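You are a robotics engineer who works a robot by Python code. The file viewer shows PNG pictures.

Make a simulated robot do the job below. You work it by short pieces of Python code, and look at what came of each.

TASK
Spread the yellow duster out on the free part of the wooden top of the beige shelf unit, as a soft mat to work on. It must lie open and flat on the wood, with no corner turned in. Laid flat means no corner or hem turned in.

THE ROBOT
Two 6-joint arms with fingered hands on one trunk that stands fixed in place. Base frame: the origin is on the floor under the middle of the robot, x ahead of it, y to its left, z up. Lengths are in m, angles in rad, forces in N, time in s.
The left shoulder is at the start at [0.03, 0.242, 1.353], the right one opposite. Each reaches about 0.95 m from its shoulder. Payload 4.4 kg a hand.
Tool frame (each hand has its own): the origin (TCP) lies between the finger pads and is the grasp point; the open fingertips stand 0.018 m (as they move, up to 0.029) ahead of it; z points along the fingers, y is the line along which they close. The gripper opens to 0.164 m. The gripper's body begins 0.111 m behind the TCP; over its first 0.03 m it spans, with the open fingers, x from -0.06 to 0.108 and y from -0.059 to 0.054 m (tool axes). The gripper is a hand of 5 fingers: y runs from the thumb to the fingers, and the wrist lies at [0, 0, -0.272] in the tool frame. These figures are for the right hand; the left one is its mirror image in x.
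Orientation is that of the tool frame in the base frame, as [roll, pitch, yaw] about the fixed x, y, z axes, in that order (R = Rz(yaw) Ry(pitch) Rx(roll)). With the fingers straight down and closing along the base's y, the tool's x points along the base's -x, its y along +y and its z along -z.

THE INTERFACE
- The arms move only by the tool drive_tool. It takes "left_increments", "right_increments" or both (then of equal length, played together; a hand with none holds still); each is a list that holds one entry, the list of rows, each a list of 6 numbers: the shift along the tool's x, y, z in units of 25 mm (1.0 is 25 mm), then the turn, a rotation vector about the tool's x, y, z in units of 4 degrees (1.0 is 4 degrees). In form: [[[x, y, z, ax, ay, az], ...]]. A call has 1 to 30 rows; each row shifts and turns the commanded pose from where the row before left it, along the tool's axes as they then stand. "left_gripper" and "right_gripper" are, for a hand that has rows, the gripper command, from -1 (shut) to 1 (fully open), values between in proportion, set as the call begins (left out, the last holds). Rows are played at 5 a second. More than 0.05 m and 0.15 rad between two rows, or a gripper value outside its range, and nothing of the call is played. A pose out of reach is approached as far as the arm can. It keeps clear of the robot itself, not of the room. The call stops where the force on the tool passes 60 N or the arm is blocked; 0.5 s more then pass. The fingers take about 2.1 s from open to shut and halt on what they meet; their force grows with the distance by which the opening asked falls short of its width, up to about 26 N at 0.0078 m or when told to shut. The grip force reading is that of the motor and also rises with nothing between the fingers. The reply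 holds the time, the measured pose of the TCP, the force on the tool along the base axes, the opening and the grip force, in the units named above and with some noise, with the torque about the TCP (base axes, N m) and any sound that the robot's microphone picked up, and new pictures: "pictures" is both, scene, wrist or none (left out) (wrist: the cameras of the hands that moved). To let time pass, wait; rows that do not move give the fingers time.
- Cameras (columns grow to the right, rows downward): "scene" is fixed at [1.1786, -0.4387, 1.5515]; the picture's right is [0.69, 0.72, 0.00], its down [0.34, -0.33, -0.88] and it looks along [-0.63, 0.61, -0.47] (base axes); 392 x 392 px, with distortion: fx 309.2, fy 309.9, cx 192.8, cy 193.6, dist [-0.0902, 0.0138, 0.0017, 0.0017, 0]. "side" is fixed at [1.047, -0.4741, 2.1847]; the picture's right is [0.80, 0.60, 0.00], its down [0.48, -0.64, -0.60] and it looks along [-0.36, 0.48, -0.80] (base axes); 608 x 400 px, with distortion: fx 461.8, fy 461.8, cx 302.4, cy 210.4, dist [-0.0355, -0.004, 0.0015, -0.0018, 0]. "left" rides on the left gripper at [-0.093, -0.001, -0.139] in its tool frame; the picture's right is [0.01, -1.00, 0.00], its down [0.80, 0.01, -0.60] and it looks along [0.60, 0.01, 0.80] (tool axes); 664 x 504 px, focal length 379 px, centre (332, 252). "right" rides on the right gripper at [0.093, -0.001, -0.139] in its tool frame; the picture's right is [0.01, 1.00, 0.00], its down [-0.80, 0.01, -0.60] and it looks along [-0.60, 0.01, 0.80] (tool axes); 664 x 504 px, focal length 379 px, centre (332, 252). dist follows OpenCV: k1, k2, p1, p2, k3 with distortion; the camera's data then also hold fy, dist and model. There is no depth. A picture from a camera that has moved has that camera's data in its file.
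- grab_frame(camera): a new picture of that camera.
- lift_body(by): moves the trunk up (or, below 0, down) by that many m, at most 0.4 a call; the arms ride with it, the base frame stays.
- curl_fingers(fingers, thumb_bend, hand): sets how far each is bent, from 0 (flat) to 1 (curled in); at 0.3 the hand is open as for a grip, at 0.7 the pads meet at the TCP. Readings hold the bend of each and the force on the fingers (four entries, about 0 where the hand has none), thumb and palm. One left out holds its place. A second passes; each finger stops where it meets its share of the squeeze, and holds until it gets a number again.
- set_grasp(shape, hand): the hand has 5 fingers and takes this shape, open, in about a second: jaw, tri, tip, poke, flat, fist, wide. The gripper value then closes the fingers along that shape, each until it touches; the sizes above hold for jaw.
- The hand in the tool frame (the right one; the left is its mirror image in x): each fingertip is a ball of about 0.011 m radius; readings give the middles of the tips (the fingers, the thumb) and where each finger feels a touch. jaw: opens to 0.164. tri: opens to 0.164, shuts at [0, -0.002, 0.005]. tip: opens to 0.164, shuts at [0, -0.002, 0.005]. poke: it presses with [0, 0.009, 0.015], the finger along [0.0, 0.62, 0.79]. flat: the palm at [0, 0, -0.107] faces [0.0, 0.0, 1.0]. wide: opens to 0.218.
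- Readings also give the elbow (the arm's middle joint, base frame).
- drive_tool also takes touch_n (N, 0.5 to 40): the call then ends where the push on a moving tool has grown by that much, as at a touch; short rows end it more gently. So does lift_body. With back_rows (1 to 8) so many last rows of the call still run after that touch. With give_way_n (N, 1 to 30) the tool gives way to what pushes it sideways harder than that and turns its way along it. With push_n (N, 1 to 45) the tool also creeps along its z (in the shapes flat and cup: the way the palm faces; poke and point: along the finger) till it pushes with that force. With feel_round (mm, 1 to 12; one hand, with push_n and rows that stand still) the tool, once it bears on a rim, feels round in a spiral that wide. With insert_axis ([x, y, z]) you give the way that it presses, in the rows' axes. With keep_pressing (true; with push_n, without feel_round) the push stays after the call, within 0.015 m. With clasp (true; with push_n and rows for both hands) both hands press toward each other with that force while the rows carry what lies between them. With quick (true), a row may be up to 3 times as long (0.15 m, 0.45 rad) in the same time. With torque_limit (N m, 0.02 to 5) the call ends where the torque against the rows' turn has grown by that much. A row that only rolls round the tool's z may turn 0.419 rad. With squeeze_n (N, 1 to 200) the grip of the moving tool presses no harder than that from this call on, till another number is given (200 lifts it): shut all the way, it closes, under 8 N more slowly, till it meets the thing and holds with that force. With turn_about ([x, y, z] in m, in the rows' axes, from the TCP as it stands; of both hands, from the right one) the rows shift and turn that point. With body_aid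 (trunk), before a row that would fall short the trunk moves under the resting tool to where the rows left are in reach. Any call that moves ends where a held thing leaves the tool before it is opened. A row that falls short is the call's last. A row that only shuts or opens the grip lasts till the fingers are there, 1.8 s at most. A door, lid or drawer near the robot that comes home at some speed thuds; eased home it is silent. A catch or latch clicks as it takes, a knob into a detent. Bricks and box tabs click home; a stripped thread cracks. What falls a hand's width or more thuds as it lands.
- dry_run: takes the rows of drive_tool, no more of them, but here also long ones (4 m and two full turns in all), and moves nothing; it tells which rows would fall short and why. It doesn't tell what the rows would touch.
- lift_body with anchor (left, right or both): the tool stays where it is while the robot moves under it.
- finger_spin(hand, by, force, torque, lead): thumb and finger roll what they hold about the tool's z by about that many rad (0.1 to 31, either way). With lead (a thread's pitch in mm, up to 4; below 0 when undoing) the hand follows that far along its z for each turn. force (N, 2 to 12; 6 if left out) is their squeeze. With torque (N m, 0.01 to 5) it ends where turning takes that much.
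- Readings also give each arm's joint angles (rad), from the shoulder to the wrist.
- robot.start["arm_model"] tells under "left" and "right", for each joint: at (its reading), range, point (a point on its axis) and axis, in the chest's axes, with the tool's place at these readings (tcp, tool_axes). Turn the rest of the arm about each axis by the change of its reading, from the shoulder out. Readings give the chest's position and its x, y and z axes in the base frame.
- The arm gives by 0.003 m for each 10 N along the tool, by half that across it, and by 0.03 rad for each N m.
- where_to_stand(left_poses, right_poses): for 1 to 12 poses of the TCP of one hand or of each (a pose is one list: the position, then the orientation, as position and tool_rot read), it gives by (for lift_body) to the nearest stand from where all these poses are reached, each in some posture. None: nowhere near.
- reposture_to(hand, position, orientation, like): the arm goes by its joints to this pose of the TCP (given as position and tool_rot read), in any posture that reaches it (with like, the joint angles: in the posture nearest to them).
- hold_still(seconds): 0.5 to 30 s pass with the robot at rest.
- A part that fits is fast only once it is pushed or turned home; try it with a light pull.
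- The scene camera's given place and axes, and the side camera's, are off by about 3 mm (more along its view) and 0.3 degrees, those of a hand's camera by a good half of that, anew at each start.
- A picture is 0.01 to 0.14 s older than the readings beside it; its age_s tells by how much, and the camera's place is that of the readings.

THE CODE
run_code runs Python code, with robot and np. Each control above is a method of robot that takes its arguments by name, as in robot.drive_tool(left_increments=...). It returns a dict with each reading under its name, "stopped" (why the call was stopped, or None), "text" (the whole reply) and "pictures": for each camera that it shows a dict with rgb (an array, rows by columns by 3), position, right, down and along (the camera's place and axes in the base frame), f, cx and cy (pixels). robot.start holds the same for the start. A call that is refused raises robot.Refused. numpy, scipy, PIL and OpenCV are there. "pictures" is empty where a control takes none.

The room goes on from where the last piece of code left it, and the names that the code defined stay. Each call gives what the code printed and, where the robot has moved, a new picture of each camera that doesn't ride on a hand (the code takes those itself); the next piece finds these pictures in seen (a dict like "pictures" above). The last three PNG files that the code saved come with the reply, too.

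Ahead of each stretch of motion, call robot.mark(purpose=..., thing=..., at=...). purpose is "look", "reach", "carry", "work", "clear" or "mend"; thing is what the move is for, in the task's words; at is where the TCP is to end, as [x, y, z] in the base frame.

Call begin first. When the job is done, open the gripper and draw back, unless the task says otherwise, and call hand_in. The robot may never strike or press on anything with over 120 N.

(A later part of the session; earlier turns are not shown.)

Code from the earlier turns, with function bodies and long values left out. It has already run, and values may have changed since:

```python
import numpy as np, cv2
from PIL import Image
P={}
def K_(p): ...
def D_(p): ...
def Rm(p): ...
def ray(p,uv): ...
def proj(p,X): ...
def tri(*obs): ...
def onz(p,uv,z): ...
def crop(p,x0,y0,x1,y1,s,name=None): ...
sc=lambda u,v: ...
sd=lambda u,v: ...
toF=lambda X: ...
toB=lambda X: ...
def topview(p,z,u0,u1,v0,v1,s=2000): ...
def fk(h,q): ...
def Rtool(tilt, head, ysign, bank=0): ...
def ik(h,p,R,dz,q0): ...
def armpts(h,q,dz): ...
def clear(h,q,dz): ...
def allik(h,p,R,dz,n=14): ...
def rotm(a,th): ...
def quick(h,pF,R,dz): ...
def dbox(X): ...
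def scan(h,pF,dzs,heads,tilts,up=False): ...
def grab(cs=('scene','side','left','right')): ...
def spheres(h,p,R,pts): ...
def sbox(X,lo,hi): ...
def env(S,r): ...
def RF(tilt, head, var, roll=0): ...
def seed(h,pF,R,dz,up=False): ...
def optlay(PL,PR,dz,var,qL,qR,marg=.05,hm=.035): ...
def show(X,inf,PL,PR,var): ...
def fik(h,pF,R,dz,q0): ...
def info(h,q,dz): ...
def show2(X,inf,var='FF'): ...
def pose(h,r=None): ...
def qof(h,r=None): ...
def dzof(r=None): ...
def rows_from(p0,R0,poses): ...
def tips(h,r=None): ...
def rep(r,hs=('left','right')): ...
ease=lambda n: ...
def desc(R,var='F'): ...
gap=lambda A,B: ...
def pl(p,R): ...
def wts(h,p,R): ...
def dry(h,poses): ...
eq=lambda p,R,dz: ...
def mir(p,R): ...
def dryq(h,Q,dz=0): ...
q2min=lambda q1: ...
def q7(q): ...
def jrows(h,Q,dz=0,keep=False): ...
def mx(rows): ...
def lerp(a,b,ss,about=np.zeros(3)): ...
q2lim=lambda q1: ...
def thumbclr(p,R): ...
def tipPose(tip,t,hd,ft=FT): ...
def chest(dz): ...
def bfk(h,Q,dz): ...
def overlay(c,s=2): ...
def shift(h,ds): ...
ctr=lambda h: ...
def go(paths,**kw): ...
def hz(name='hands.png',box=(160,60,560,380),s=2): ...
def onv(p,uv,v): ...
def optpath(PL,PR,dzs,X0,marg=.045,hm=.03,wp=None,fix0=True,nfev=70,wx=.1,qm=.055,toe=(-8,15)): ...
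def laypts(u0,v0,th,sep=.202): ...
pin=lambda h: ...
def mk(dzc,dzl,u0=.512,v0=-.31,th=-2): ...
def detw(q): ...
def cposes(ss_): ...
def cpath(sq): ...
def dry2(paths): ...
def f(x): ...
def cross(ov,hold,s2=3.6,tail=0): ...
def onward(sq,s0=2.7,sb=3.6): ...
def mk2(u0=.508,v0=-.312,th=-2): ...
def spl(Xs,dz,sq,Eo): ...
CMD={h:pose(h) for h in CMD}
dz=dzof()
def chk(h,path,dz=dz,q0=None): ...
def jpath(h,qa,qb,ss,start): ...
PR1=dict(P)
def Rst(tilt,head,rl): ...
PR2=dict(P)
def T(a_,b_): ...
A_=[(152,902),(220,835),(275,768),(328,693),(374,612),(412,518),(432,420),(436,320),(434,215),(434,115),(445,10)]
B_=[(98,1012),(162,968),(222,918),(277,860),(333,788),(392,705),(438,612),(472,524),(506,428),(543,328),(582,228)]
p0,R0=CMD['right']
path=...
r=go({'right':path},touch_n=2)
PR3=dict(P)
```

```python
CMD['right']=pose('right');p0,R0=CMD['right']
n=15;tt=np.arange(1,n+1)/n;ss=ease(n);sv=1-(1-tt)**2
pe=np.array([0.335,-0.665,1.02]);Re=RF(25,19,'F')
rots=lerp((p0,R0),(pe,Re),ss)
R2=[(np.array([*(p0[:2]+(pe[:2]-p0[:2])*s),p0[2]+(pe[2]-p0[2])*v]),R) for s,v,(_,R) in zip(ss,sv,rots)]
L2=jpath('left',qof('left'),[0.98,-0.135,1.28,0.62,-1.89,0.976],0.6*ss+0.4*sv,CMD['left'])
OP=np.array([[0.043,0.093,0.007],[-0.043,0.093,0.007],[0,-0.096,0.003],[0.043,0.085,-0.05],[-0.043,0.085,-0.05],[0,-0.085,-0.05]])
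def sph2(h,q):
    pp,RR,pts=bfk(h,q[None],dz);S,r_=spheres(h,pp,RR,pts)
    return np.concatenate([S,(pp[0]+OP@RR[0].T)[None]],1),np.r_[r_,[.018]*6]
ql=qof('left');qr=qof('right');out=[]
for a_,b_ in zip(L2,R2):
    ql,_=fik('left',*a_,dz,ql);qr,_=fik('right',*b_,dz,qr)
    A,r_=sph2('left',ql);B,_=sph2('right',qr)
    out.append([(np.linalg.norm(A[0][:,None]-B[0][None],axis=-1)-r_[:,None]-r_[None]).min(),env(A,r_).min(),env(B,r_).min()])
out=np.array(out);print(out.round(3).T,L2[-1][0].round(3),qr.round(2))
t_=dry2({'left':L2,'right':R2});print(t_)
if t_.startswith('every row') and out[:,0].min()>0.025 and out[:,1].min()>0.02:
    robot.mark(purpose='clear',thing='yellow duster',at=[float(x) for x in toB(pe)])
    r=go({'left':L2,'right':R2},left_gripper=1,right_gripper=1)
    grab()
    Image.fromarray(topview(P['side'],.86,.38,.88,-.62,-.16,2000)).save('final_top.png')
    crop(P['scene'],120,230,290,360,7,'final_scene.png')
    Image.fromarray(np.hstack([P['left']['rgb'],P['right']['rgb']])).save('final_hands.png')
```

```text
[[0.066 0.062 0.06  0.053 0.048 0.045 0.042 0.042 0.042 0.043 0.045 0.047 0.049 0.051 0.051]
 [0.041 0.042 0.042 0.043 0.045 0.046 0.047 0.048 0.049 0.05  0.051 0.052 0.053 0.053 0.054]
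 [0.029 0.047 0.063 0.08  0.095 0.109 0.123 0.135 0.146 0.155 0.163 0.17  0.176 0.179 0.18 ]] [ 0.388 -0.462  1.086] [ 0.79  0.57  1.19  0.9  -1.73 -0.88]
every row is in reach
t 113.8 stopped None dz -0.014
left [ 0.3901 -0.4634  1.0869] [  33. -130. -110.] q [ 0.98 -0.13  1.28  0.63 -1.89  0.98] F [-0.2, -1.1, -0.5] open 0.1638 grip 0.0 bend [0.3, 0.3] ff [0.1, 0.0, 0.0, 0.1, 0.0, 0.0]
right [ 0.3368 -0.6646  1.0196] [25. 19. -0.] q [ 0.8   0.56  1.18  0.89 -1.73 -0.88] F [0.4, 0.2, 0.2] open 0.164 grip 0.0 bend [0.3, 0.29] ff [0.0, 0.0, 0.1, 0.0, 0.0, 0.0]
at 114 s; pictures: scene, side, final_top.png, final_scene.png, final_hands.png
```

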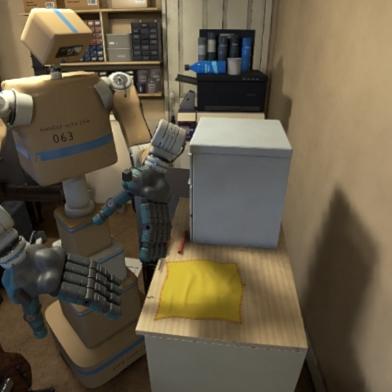

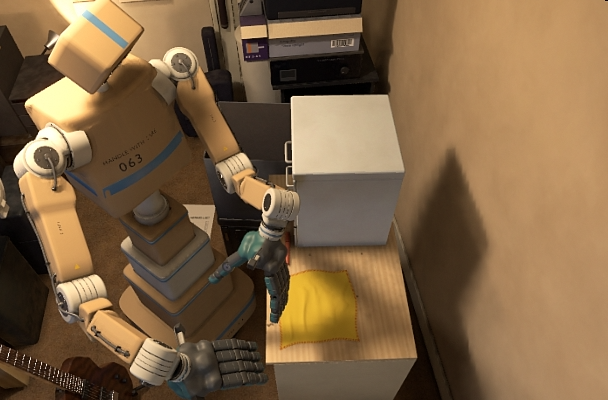

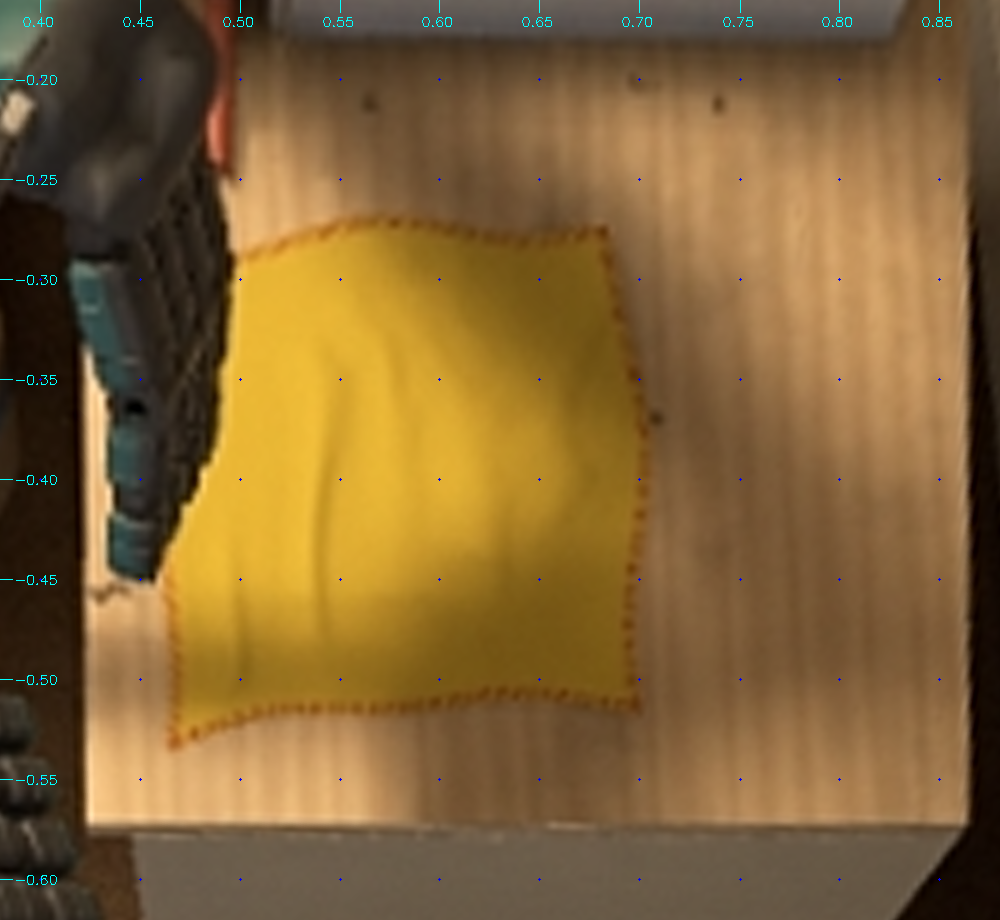

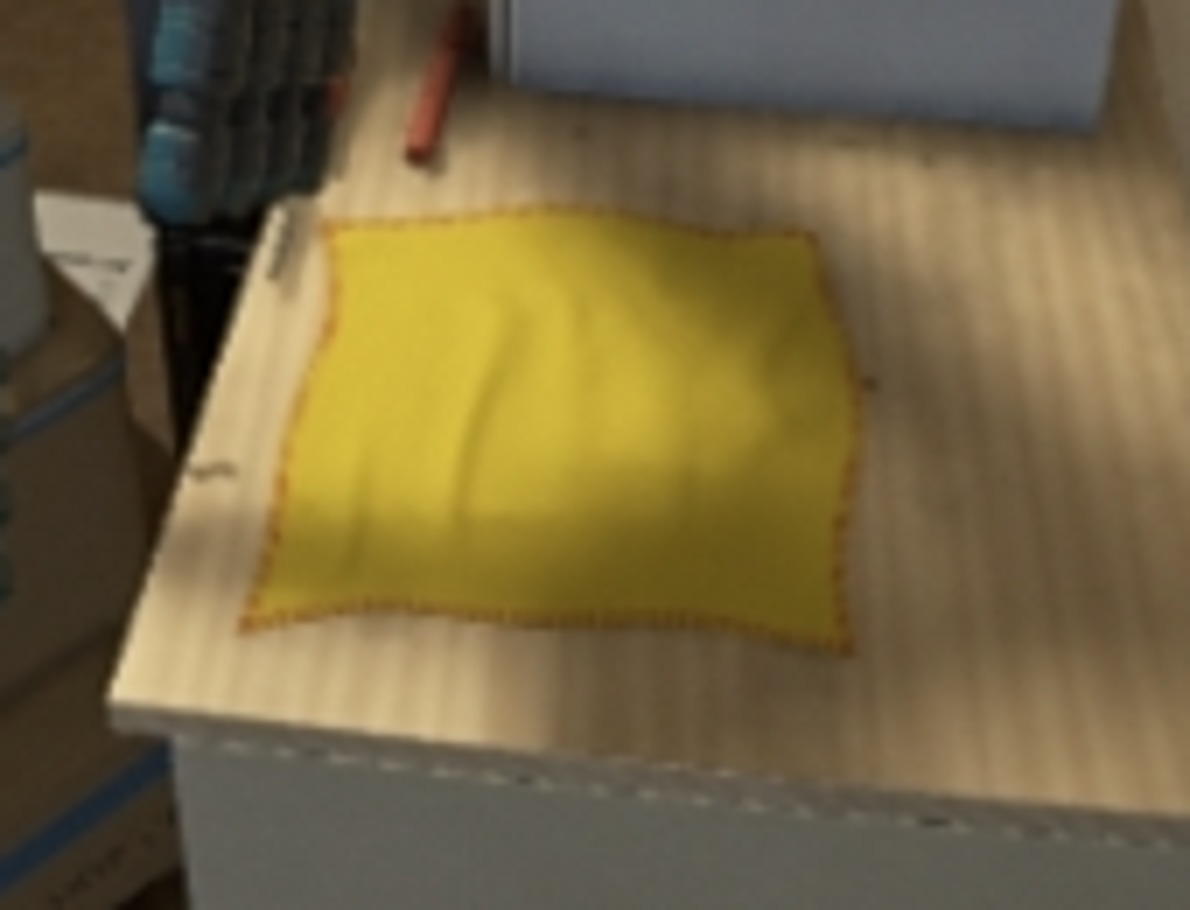

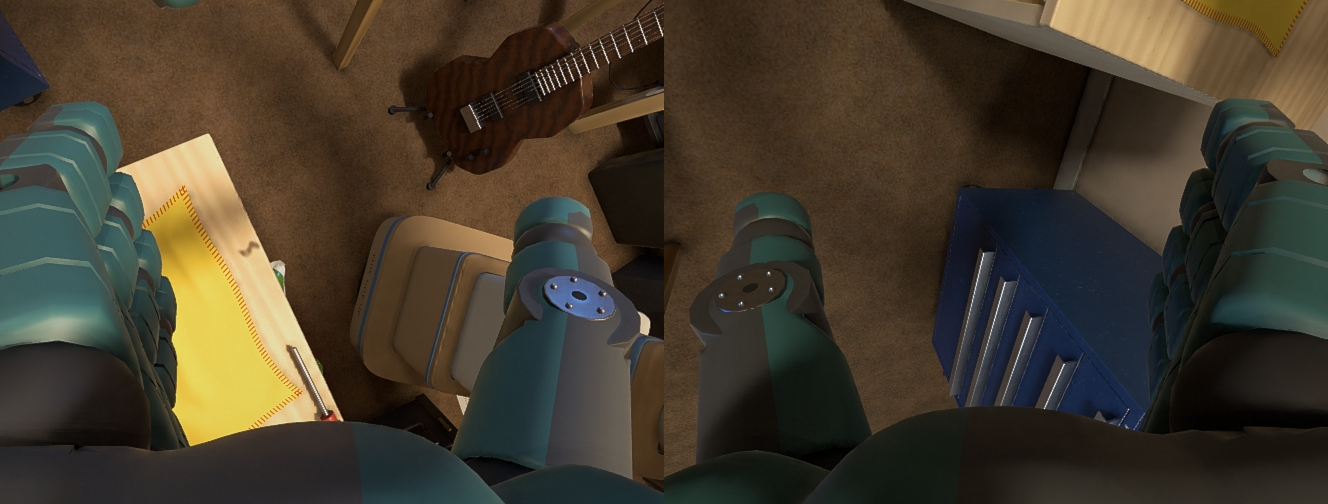

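```python
S0=robot.start['pictures']
Image.fromarray(np.hstack([np.array(crop(S0['side'],240,80,440,380,3)),np.array(crop(P['side'],240,80,440,380,3))])).save('cmp_side.png')
Image.fromarray(np.hstack([np.array(crop(P['left'],120,150,360,450,3)),np.array(crop(P['right'],500,0,660,150,6))])).save('cmp_corners.png')
Image.fromarray(np.hstack([topview(S0['side'],.868,.38,.56,-.40,-.10,3000),topview(P['left'],.868,.38,.56,-.40,-.10,3000),topview(S0['scene'],.868,.38,.56,-.40,-.10,3000),topview(P['scene'],.868,.38,.56,-.40,-.10,3000)])).save('cmp_tools.png')
```

```text
at 114 s; pictures: cmp_side.png, cmp_corners.png
```

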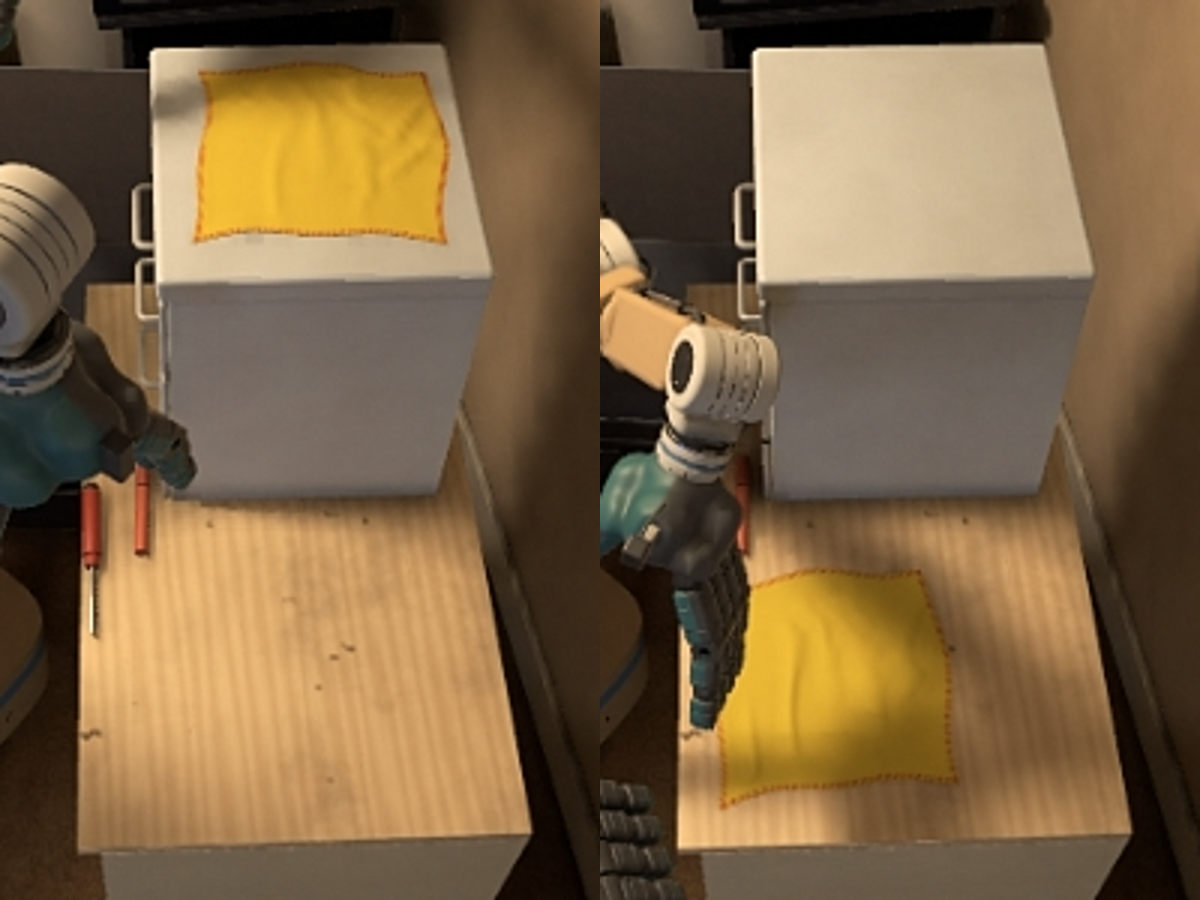

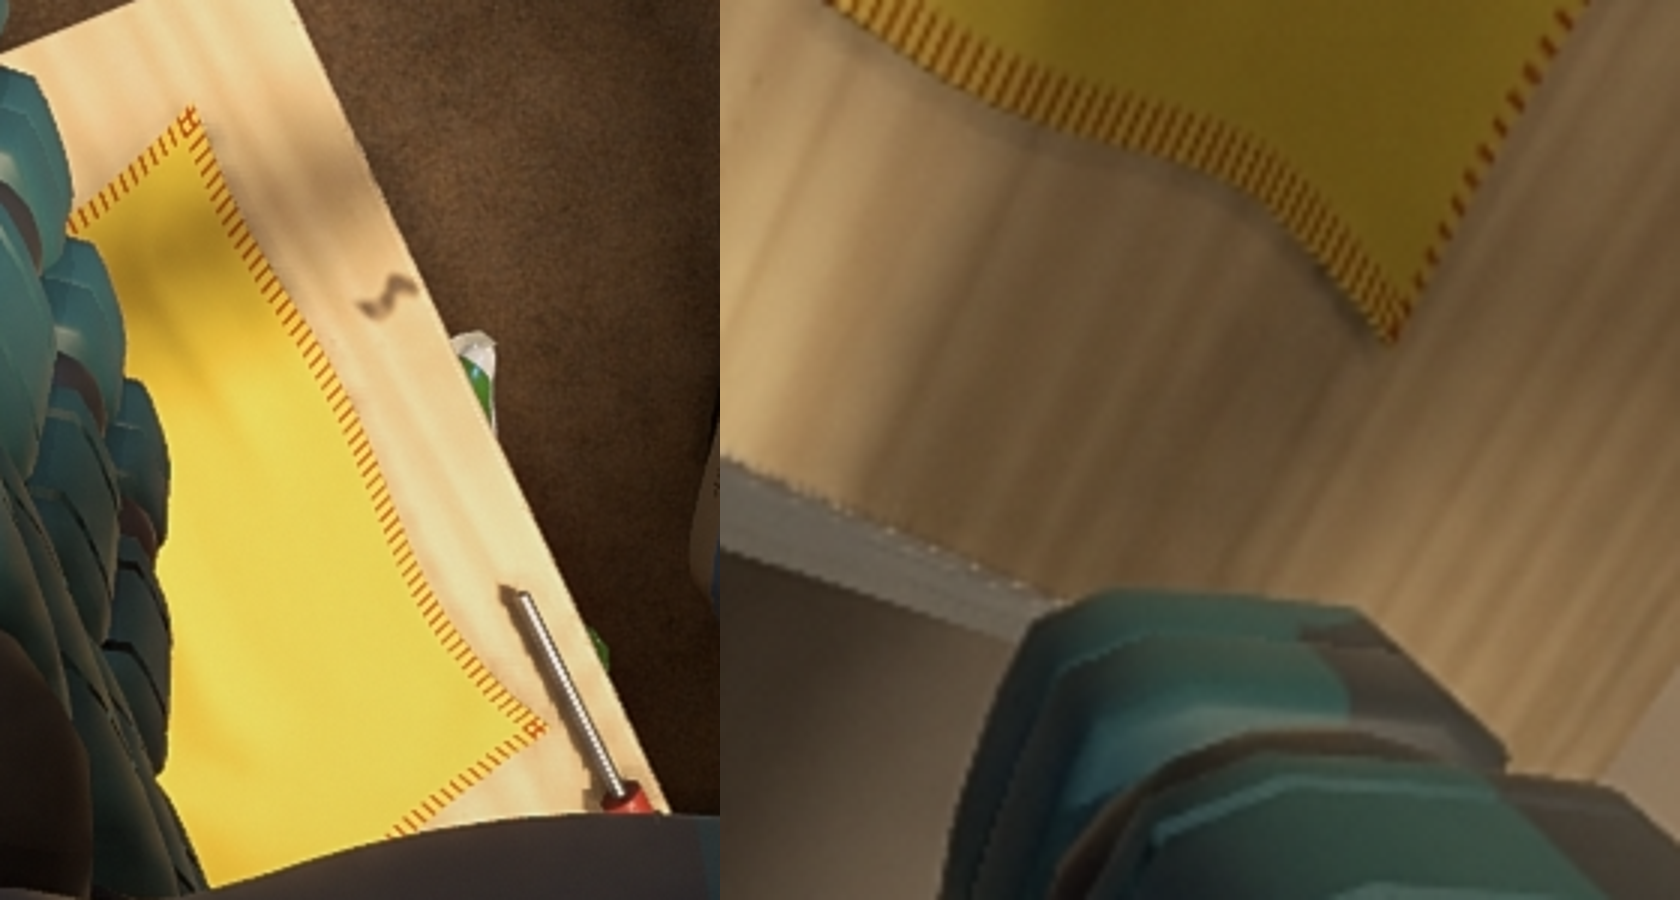

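```python
ims=[topview(P[c],z,.58,.74,-.56,-.44,3400) for c,z in [('right',.864),('side',.86),('scene',.86)]]
Image.fromarray(np.hstack(ims)).save('far_corner.png')
ims=[topview(P[c],z,.52,.74,-.36,-.24,3400) for c,z in [('side',.86),('scene',.86)]]
Image.fromarray(np.hstack(ims)).save('far_corner2.png')
```

```text
at 114 s; pictures: far_corner.png, far_corner2.png
```

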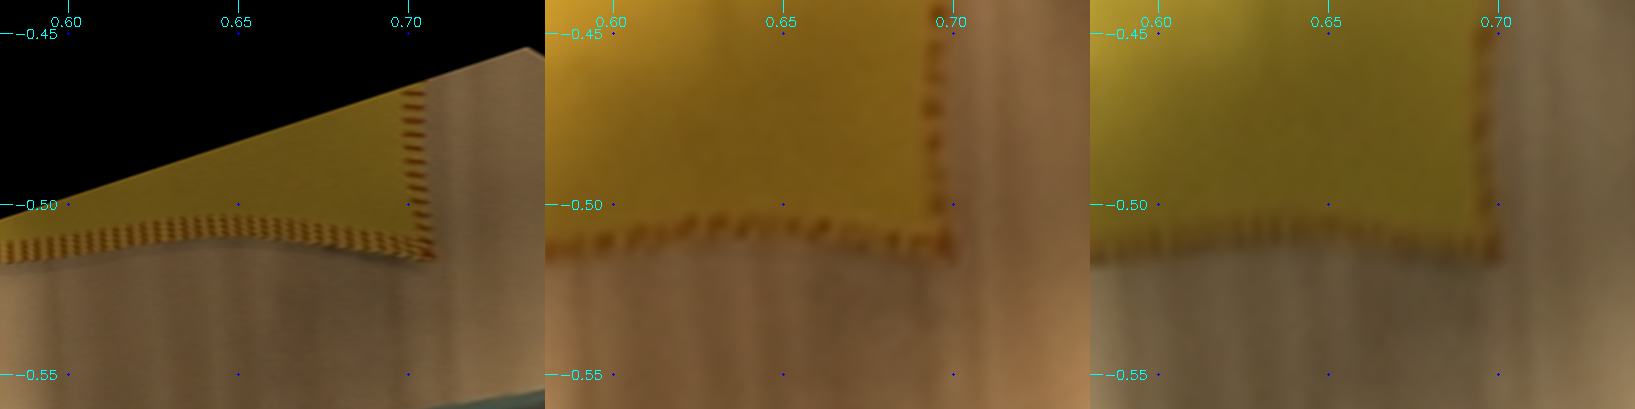

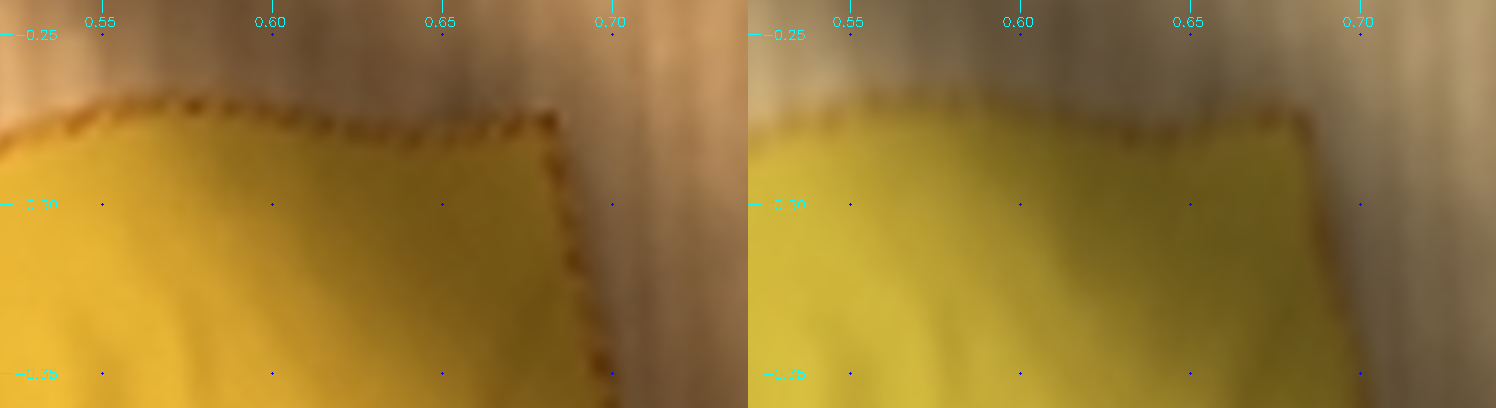

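Request:
hand_in()

```text
Handed in.
```

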